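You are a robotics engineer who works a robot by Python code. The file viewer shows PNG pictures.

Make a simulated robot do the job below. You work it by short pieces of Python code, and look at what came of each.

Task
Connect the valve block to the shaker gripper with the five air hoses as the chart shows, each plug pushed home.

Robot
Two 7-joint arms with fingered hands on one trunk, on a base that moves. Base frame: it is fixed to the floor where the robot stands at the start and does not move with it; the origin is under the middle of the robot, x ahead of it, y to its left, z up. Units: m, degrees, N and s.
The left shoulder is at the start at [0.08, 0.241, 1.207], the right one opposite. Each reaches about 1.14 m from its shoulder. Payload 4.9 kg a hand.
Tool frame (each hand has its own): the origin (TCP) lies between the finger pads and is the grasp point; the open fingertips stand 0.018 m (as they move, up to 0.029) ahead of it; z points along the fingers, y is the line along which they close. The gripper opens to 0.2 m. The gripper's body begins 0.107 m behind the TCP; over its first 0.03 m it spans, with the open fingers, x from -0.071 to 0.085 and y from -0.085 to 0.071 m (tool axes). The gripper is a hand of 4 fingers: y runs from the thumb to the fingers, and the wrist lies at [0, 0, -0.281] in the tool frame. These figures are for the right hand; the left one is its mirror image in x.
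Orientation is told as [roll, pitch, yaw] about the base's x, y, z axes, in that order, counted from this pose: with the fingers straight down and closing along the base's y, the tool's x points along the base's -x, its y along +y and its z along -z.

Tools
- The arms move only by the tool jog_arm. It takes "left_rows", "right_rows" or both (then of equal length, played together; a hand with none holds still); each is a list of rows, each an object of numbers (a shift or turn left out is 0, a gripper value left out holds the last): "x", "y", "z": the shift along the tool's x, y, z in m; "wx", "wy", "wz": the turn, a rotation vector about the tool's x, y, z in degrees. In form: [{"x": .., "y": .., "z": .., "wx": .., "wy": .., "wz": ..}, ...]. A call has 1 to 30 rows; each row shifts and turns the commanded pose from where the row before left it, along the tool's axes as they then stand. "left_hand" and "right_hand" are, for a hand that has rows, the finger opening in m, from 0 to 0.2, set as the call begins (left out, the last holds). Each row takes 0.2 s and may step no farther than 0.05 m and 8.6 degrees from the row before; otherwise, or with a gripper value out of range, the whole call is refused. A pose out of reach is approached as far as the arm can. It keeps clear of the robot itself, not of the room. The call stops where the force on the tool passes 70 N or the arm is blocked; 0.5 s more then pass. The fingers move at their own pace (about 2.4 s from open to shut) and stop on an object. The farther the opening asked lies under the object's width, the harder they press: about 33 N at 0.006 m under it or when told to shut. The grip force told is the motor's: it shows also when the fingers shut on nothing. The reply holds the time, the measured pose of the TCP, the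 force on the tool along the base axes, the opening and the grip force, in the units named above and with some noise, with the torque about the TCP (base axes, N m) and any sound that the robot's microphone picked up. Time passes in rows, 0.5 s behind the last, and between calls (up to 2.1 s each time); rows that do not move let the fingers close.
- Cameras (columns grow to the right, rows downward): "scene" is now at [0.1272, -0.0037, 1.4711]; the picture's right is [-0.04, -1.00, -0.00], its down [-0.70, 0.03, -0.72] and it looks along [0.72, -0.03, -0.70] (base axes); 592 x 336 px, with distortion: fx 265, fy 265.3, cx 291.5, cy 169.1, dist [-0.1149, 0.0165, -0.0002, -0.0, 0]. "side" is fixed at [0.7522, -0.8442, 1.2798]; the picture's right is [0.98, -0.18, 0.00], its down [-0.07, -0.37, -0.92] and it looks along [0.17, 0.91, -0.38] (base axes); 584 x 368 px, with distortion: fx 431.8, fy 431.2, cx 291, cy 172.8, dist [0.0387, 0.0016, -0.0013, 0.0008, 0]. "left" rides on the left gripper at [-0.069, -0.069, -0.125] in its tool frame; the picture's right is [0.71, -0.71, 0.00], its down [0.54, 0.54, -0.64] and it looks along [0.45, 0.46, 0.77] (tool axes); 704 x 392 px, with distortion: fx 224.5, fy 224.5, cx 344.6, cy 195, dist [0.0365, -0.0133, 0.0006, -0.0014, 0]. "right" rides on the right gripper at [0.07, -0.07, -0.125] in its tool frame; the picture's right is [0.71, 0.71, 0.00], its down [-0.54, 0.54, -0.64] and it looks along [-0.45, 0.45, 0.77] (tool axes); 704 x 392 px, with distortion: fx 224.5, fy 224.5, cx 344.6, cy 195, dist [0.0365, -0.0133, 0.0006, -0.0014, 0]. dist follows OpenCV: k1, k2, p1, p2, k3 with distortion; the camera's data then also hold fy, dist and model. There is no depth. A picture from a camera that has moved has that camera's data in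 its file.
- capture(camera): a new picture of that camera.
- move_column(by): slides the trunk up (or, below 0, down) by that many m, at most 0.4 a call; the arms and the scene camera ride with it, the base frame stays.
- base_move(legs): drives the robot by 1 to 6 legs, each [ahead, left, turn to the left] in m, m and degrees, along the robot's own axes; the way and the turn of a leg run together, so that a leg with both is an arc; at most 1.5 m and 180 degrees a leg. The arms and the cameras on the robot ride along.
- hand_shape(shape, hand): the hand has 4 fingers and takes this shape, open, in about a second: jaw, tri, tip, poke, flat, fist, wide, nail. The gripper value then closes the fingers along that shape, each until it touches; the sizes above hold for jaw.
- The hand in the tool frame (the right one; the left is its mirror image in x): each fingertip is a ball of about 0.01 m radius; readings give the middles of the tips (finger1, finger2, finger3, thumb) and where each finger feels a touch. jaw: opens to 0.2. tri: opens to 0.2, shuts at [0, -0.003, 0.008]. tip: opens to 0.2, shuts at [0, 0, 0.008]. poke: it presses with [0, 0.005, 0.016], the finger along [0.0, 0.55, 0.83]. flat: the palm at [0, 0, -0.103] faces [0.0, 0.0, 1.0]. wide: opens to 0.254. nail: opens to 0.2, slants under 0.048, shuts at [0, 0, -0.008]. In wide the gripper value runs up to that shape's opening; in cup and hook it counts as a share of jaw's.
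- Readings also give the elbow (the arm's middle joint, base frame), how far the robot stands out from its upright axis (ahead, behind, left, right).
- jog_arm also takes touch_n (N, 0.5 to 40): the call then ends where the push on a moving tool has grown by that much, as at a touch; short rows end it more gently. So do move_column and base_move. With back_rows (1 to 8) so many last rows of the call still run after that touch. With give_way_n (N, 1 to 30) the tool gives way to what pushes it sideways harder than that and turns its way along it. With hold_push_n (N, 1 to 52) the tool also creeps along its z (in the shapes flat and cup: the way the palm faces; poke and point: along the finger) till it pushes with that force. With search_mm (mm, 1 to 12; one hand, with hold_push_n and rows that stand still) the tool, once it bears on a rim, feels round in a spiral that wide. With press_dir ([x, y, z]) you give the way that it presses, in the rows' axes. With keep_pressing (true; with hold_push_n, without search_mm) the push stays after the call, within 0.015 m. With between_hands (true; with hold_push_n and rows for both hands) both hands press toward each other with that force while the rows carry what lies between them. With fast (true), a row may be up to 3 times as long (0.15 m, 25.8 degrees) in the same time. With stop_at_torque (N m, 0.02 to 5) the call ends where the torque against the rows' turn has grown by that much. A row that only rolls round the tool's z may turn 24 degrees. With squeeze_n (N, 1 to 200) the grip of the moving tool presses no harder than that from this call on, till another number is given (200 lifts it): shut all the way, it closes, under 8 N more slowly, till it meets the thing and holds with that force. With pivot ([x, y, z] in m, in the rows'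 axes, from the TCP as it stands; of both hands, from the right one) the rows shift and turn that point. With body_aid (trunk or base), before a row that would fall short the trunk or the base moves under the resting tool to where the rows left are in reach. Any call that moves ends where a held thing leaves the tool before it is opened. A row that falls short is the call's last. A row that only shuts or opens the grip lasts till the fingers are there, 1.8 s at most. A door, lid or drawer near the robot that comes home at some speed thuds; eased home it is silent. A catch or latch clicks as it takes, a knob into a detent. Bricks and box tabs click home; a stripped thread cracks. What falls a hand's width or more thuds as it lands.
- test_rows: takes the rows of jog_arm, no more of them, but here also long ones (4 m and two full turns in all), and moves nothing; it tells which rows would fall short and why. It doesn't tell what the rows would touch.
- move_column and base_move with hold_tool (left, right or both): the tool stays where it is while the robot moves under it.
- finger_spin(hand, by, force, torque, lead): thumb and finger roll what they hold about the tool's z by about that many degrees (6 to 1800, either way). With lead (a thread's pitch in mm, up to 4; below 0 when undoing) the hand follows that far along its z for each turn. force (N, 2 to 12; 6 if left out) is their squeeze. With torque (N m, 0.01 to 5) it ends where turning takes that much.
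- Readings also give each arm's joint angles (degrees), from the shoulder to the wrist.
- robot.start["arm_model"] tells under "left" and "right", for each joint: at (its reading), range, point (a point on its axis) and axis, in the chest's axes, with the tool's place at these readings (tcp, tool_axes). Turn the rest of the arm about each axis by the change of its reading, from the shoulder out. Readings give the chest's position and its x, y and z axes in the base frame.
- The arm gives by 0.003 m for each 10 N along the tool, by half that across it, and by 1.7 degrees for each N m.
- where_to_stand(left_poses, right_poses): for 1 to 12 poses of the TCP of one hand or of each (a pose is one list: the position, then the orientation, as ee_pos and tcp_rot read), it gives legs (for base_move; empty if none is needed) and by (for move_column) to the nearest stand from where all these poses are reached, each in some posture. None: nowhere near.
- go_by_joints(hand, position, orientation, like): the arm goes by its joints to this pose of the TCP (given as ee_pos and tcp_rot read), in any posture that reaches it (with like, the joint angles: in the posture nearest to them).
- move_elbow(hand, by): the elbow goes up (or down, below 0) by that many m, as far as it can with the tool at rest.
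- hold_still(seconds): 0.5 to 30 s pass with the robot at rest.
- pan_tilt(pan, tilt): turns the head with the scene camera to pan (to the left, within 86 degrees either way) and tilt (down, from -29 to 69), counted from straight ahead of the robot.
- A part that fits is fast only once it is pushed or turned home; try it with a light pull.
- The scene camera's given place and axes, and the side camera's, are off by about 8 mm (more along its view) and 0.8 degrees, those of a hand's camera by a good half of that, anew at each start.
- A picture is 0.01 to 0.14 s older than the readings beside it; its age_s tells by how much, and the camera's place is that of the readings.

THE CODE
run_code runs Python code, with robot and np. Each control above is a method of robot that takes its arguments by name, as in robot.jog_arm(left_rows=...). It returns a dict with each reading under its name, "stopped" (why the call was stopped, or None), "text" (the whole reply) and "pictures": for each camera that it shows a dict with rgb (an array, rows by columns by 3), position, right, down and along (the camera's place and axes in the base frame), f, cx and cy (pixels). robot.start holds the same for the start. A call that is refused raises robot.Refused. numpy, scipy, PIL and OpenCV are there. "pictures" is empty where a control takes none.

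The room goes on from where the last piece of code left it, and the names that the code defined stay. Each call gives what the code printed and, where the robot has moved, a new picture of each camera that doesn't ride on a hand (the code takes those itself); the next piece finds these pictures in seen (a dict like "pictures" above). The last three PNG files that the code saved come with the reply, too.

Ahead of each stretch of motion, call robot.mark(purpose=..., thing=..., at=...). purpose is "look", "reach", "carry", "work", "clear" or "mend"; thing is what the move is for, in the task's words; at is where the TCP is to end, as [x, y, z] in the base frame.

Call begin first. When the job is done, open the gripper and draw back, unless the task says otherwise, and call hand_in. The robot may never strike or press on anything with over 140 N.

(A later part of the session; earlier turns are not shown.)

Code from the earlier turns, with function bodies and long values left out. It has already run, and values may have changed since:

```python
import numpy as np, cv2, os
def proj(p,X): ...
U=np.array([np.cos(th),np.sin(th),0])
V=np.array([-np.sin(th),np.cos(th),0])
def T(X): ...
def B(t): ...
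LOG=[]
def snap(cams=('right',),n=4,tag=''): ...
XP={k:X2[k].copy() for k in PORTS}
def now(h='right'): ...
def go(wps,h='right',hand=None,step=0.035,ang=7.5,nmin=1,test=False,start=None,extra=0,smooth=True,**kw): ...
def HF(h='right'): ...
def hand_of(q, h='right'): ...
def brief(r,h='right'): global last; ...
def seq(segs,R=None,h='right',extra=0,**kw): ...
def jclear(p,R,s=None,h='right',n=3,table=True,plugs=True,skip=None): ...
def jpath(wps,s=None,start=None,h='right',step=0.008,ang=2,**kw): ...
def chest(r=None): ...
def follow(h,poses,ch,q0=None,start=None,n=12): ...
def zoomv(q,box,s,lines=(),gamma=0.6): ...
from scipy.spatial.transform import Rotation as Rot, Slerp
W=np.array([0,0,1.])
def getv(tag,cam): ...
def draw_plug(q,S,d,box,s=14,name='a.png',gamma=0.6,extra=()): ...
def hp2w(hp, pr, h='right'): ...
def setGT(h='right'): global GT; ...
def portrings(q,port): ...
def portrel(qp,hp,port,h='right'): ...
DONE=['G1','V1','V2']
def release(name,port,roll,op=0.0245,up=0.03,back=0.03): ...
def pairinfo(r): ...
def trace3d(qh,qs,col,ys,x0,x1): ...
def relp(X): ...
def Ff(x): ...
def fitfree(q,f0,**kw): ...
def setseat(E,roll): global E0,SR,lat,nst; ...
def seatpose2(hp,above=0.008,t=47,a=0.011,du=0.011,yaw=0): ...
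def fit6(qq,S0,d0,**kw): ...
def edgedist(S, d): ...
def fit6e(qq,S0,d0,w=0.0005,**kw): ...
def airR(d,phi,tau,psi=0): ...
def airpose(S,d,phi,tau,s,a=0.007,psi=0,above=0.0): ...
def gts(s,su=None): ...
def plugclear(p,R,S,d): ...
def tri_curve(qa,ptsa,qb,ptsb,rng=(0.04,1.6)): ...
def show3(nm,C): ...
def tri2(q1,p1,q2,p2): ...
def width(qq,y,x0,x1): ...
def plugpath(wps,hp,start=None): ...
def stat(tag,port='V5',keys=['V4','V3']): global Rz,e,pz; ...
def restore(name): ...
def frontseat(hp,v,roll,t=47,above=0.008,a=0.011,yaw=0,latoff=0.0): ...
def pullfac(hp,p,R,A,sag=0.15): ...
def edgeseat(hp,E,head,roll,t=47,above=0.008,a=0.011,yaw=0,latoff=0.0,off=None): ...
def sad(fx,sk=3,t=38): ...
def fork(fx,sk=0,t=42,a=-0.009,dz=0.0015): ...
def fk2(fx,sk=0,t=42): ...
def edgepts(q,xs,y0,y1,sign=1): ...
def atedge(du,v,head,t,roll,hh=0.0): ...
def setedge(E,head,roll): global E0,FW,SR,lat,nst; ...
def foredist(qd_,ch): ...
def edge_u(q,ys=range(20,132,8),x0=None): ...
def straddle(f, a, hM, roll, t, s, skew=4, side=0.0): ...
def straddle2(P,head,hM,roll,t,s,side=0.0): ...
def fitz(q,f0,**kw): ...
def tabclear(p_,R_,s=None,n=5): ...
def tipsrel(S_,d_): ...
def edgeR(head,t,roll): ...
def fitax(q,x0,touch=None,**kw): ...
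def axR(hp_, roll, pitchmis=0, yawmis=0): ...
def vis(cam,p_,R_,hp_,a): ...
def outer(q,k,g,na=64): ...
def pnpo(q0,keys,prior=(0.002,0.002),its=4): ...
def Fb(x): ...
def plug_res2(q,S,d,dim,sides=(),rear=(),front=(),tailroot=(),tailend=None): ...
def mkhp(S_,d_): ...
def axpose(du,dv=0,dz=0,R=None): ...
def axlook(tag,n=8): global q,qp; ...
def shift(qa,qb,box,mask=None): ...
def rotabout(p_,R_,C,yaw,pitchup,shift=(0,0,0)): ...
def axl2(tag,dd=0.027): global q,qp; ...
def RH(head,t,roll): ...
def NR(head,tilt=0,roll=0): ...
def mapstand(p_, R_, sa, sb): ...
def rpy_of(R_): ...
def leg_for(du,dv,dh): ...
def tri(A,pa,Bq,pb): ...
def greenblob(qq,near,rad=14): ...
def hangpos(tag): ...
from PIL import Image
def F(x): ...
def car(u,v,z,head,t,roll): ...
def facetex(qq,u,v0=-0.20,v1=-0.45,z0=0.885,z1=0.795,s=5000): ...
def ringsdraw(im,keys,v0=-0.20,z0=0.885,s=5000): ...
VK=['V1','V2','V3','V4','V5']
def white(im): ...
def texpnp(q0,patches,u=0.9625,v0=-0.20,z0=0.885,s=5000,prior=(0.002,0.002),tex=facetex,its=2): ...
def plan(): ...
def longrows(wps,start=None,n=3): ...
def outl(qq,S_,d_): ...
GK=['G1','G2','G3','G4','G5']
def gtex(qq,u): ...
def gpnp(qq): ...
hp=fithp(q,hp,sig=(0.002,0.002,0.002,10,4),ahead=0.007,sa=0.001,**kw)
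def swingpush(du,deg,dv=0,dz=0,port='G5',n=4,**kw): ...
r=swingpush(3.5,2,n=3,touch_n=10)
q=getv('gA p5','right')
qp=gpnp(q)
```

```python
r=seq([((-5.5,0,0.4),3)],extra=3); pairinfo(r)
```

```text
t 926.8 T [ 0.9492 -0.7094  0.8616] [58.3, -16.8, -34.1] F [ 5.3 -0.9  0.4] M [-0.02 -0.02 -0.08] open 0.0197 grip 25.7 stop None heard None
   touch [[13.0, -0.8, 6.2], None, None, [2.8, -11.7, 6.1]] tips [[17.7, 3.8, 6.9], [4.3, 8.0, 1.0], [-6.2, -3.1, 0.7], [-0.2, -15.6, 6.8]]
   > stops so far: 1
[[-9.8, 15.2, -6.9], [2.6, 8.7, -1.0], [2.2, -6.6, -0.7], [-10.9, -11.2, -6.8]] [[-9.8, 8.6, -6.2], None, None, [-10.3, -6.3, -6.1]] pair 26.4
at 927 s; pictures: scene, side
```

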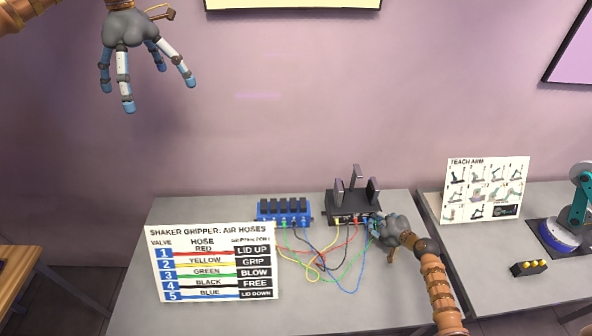

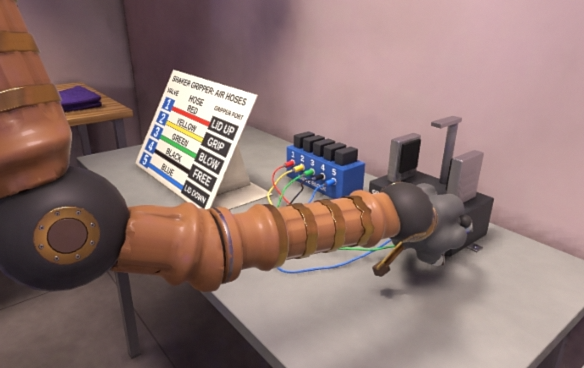

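```python
DONE.append('G5')
r=release('green','the BLOW port',20,op=0.0235,up=0.055,back=0.045); pairinfo(r)
o=snap(['right'],6,'G5 done'); q=getv('G5 done','right')
Image.fromarray(cv2.resize(q['rgb'],None,fx=2,fy=2,interpolation=cv2.INTER_CUBIC)).save('c.png')
Image.fromarray(gtex(q,0.9631)).save('b.png'); print(last['right_joint angles'])
```

```text
t 930.3 T [ 0.9029 -0.7294  0.9133] [58.1, -16.8, -33.8] F [-0.3  0.1  0.6] M [-0.01  0.03 -0.05] open 0.0224 grip 0.1 stop None heard None
   touch [] tips [[21.5, 0.2, 7.6], [0.3, 21.1, 7.8], [-21.1, 0.6, 7.1], [0.2, -21.0, 7.8]]
   > stops so far: 1
[[-15.1, 15.3, -7.6], [14.7, 15.1, -7.8], [15.3, -14.5, -7.1], [-15.0, -14.7, -7.8]] [] pair 30.1
[-71.7, -13.4, 89.0, 93.6, 55.1, -46.7, -69.8]
at 930 s; pictures: scene, side, c.png, b.png
```

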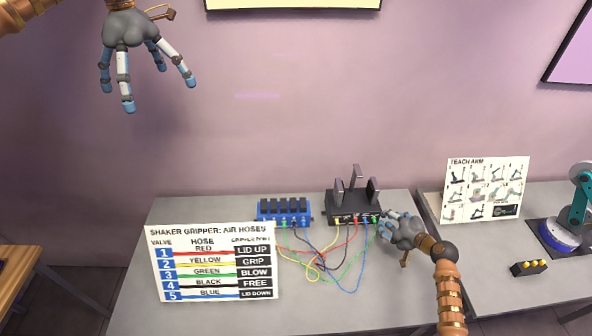

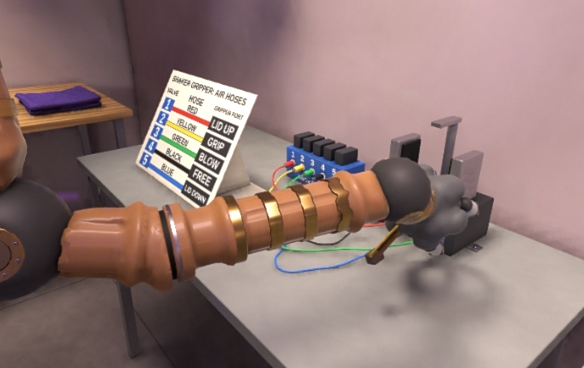

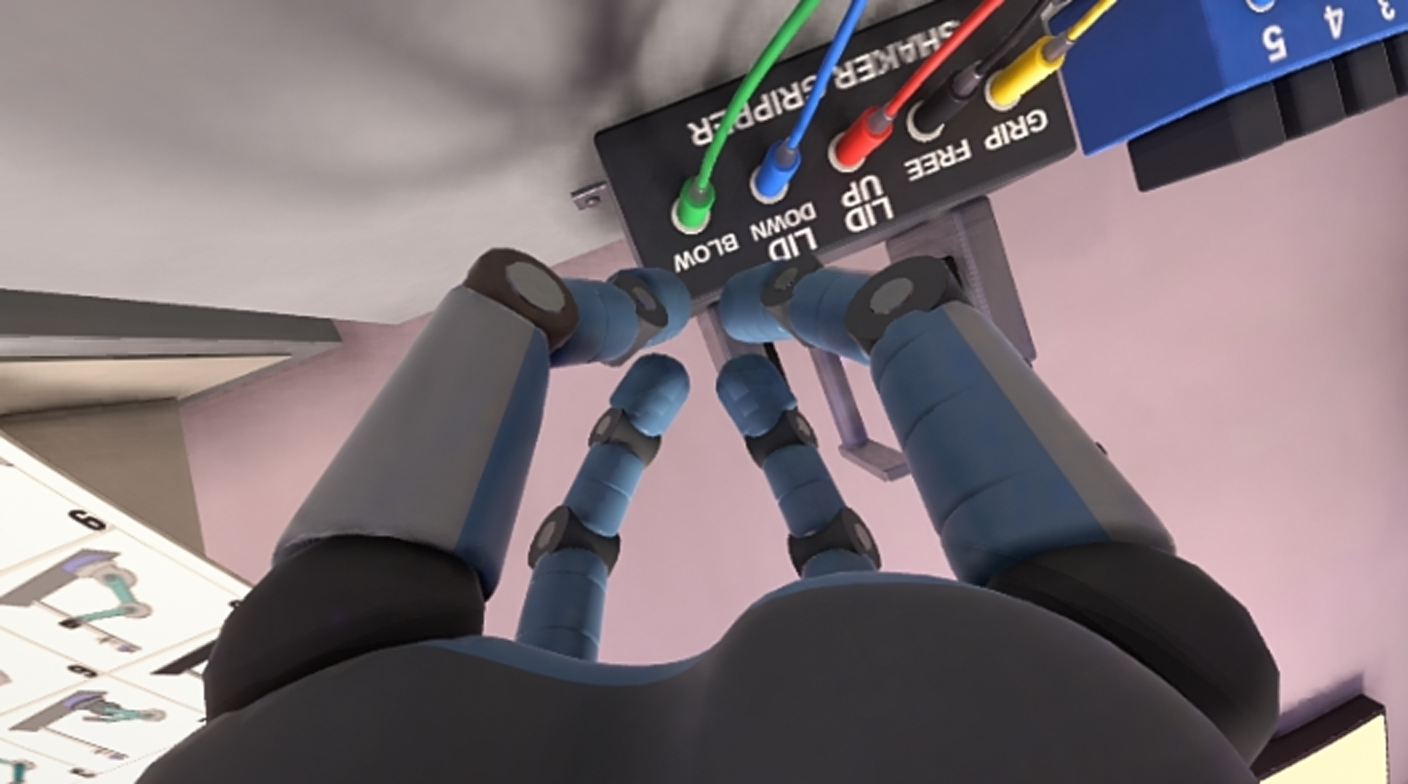

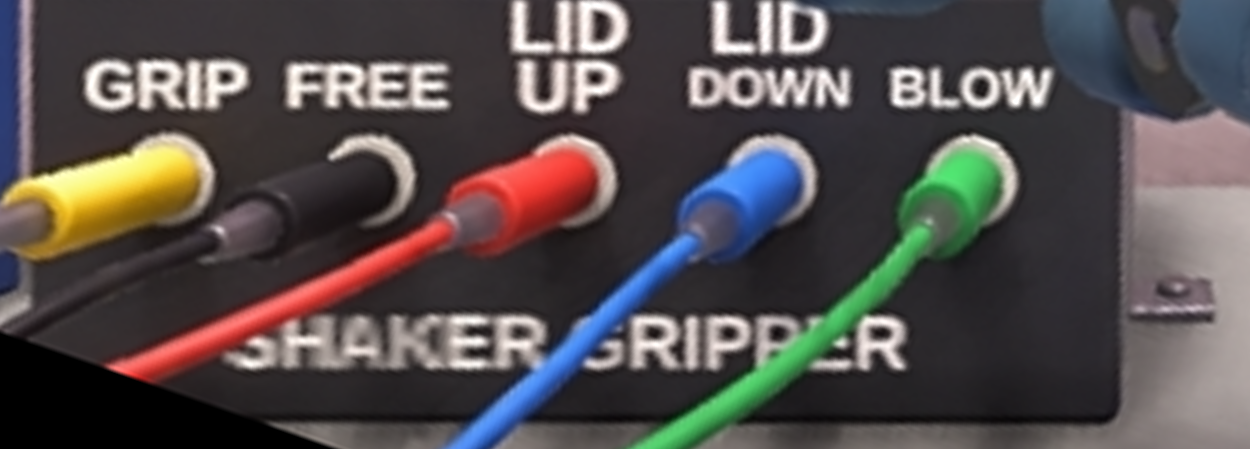

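```python
wf=[(B([0.85,-0.735,0.98]),RH(6,48,16)),(B([0.78,-0.72,1.08]),RH(18,36,6))]
print(jpath(wf,0.05)); print(follow('right',wf,chest(last))); go(wf,step=0.03,ang=5,test=True)
```

```text
[(49.2, 'table', 'LR2', 0.04), (60.3, 'plugG4', 'LL2', 0.04), (60.5, 'jawR', 'UL2', 0.04), (60.5, 'plugG5', 'LR2', 0.04), (63.6, 'padR', 'UL2', 0.04)]
[(np.float64(0.1), 35, [-68, -18, 85, 108, 46, -63, -59], [(282, 'table', 'fore'), (356, 'jawR', 'fore')], array([ 0.25, -0.71,  1.09])), (np.float64(0.1), 23, [-77, -32, 92, 124, 49, -85, -53], [(365, 'table', 'fore'), (447, 'jawR', 'fore')], array([ 0.25, -0.81,  1.13]))]
8 every row is in reach
right fingertips at the last pose, as now bent (base frame): [[1.012, -0.256, 1.066], [1.03, -0.239, 1.083], [1.052, -0.26, 1.08], [1.034, -0.276, 1.063]]
at 930 s; pictures: scene, side
```

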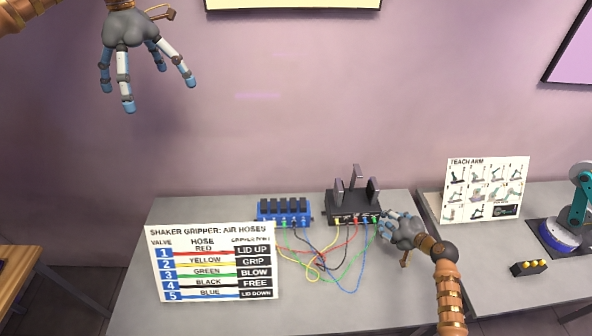

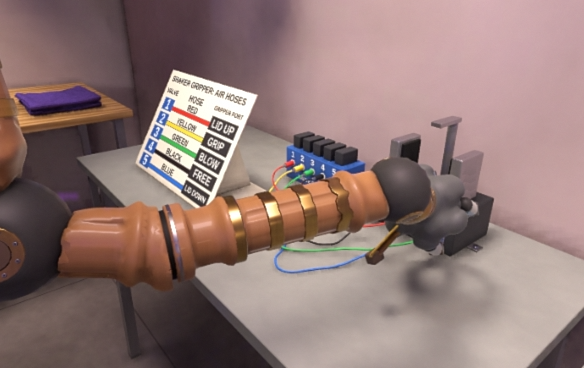

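```python
wf=[(B([0.85,-0.735,0.98]),RH(6,48,16)),(B([0.80,-0.70,1.13]),RH(18,34,4))]
go(wf,step=0.03,ang=5,test=True)
robot.mark(purpose='clear',thing='air hoses',at=wf[-1][0].tolist())
r=go(wf,hand=0.12,step=0.03,ang=5)
o=snap(['right','side','scene'],8,'final')
Image.fromarray(cv2.resize(o['right']['rgb'],None,fx=2,fy=2,interpolation=cv2.INTER_CUBIC)).save('a.png')
Image.fromarray(cv2.resize(o['side']['rgb'][110:300,250:510],None,fx=5,fy=5,interpolation=cv2.INTER_CUBIC)).save('b.png')
Image.fromarray(cv2.resize(o['scene']['rgb'][150:320,130:420],None,fx=5,fy=5,interpolation=cv2.INTER_CUBIC)).save('c.png')
```

```text
10 every row is in reach
right fingertips at the last pose, as now bent (base frame): [[1.02, -0.229, 1.115], [1.038, -0.212, 1.132], [1.06, -0.233, 1.13], [1.042, -0.25, 1.113]]
t 932.8 stop None | T [ 0.7983 -0.7003  1.1287] rpy [28.1, -20.1, -5.2] F [ 0.4 -0.2  0.6] M [-0.04  0.02  0.03] open 0.1189 grip 0.1 q [-88.3, -36.3, 99.4, 127.5, 49.2, -90.5, -43.8] elb [ 0.3  -0.84  1.15] {"right joints allow a turn about the tool's z of": [230.0, -140.0], 'stops so far': 1}
 settled [ 0.798  -0.701   1.1297] err [-2.  -1.  -0.3] [-0.    0.26 -0.25]
at 933 s; pictures: scene, side, a.png, b.png, c.png
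```

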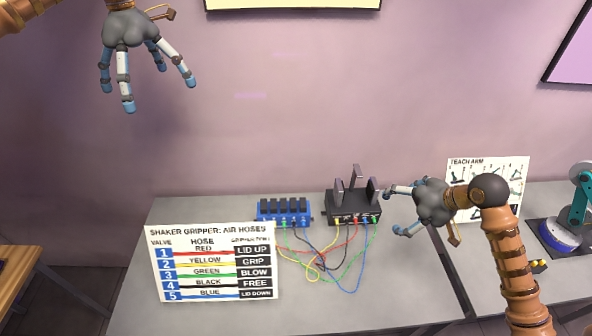

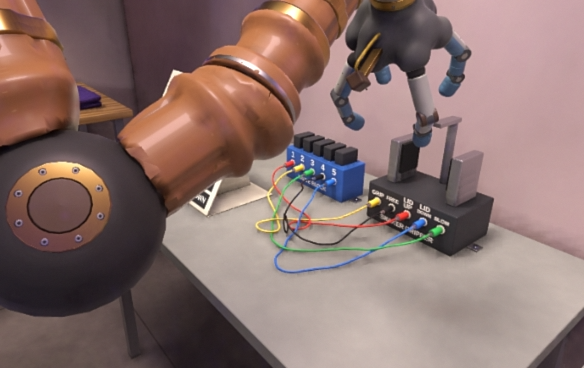

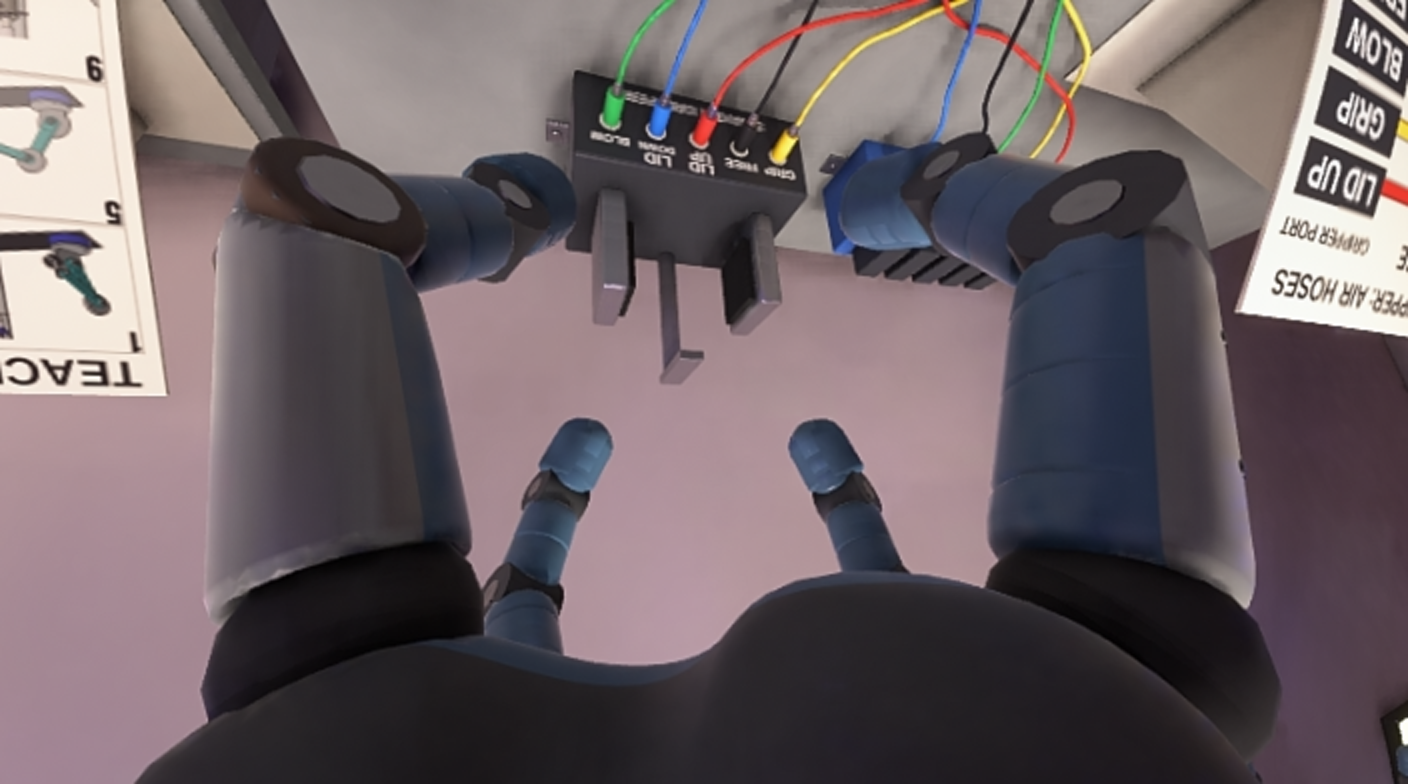

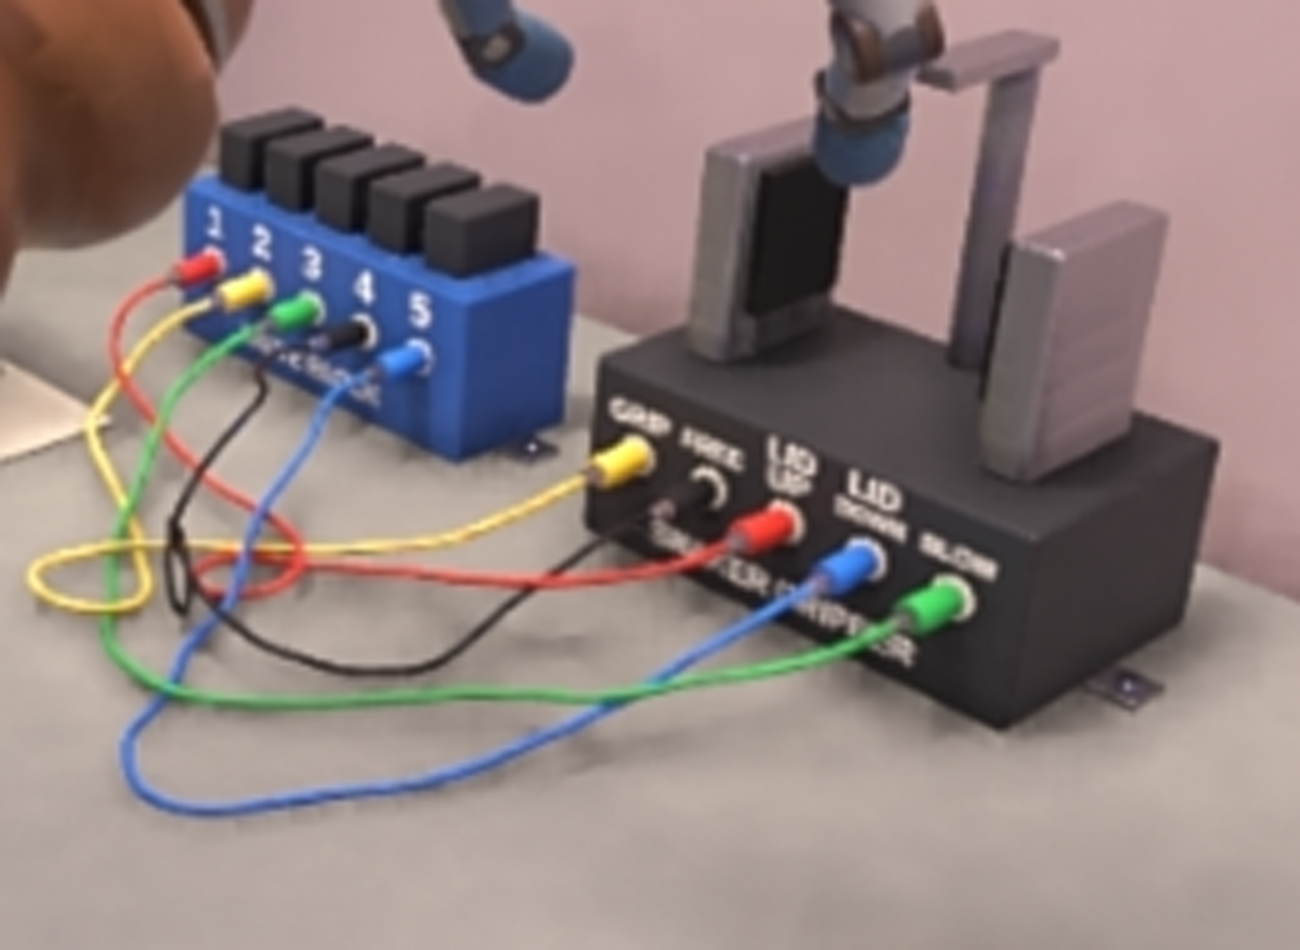

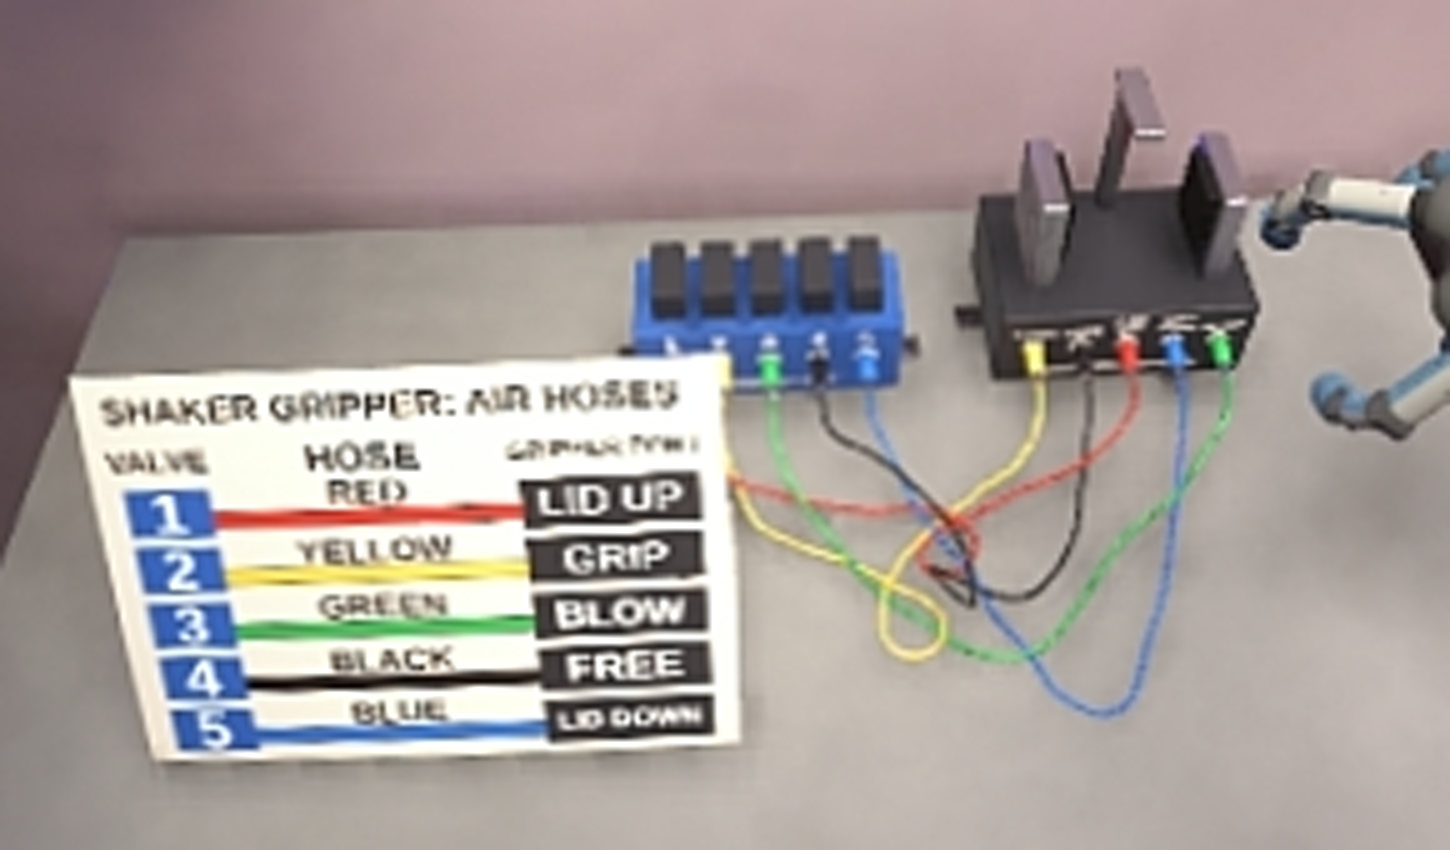

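```python
qs=getv('final','side'); qh=getv('final','right')
def seated(qq,k):
    th=np.linspace(0,2*np.pi,41); return [np.array(proj(qq,XP[k]-a*U+r_*(np.cos(th)[:,None]*V+np.sin(th)[:,None]*W))).reshape(-1,2) for a,r_ in [(0,0.009),(0.026,0.0066)]]
Image.fromarray(np.vstack([zoomv(qs,(276,152,346,194),16,[l for k in VK for l in seated(qs,k)],gamma=0.8),zoomv(qs,(362,194,450,242),13,[l for k in GK for l in seated(qs,k)],gamma=0.8)[:,:1120]])).save('a.png')
s0=robot.start['pictures']['side']['rgb']; Image.fromarray(cv2.resize(np.hstack([s0,qs['rgb']]),None,fx=1.25,fy=1.25,interpolation=cv2.INTER_CUBIC)).save('b.png')
print([(r_['time_s'],r_['heard']) for r_ in LOG if r_.get('heard')])
c=robot.capture(camera='scene'); print(c['text'][:900])
```

```text
[(73.9, 'thud'), (167.8, 'snap'), (306.5, 'snap'), (338.4, 'snap'), (373.4, 'snap'), (498.3, 'snap'), (533.1, 'snap'), (555.7, 'thud'), (633.9, 'snap'), (651.0, 'thud'), (677.8, 'thud'), (759.1, 'snap'), (876.2, 'snap'), (925.1, 'snap')]
taken
at 933 s; pictures: a.png, b.png
```

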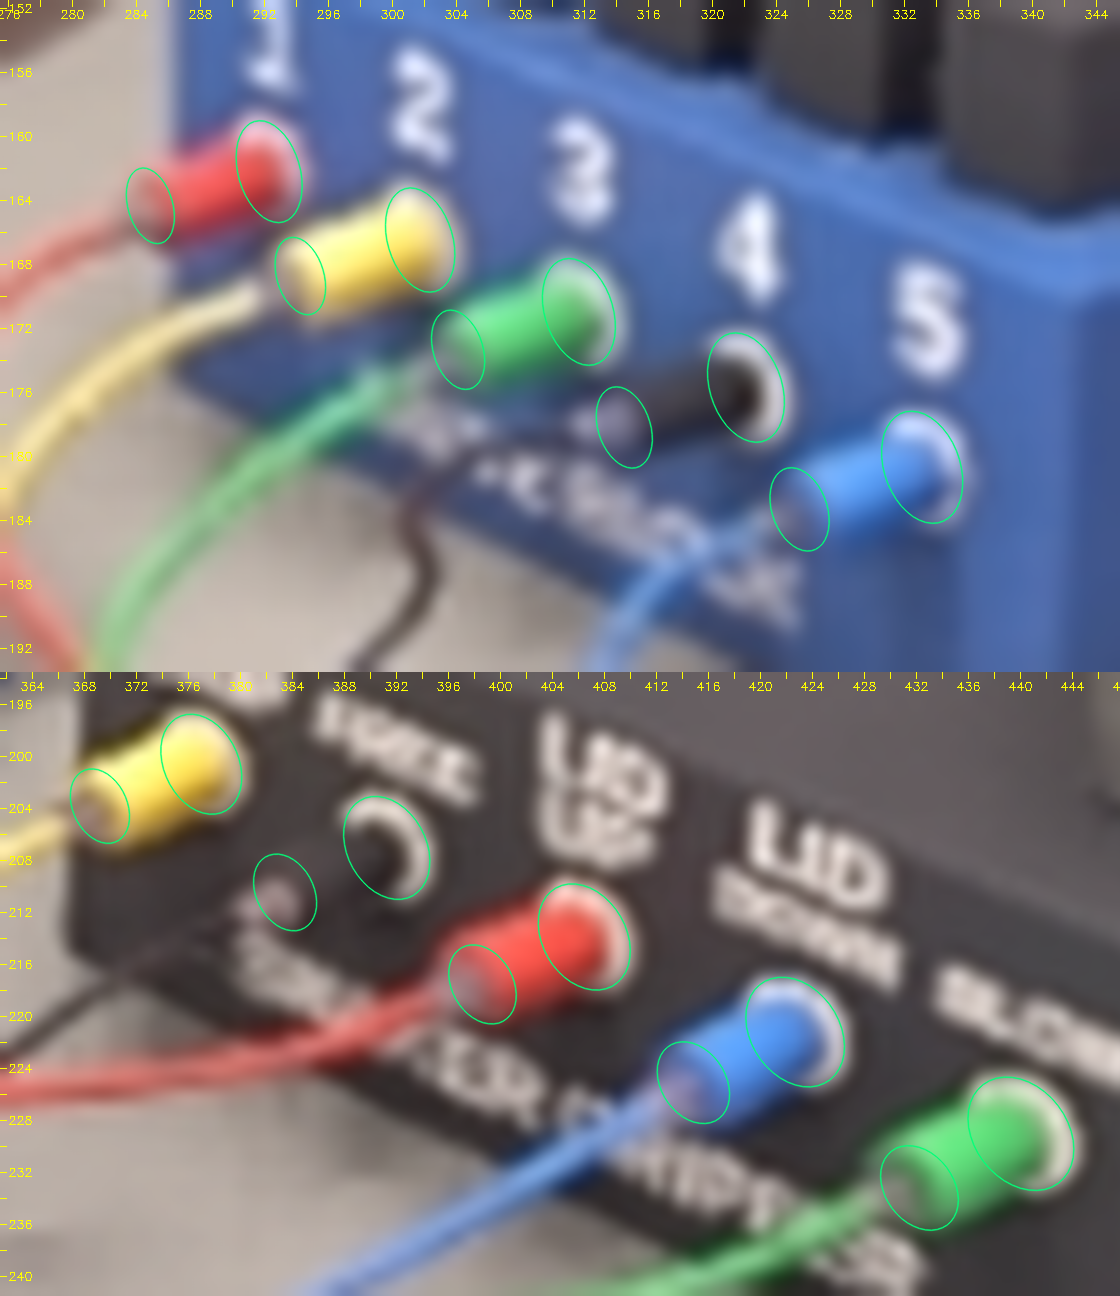

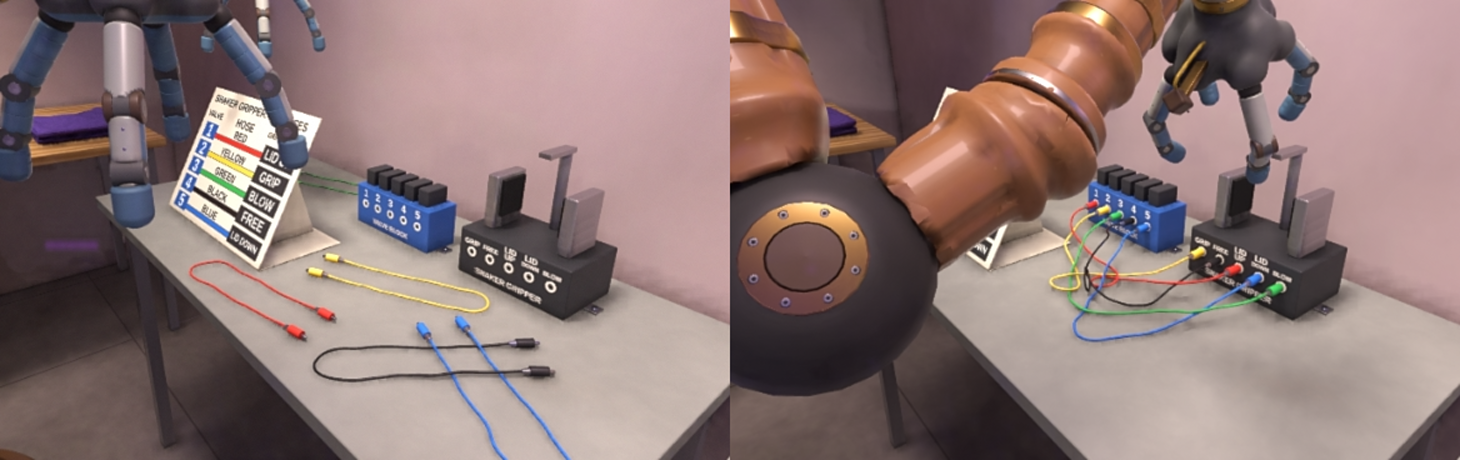

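Request:
hand_in()

```text
Handed in.
```

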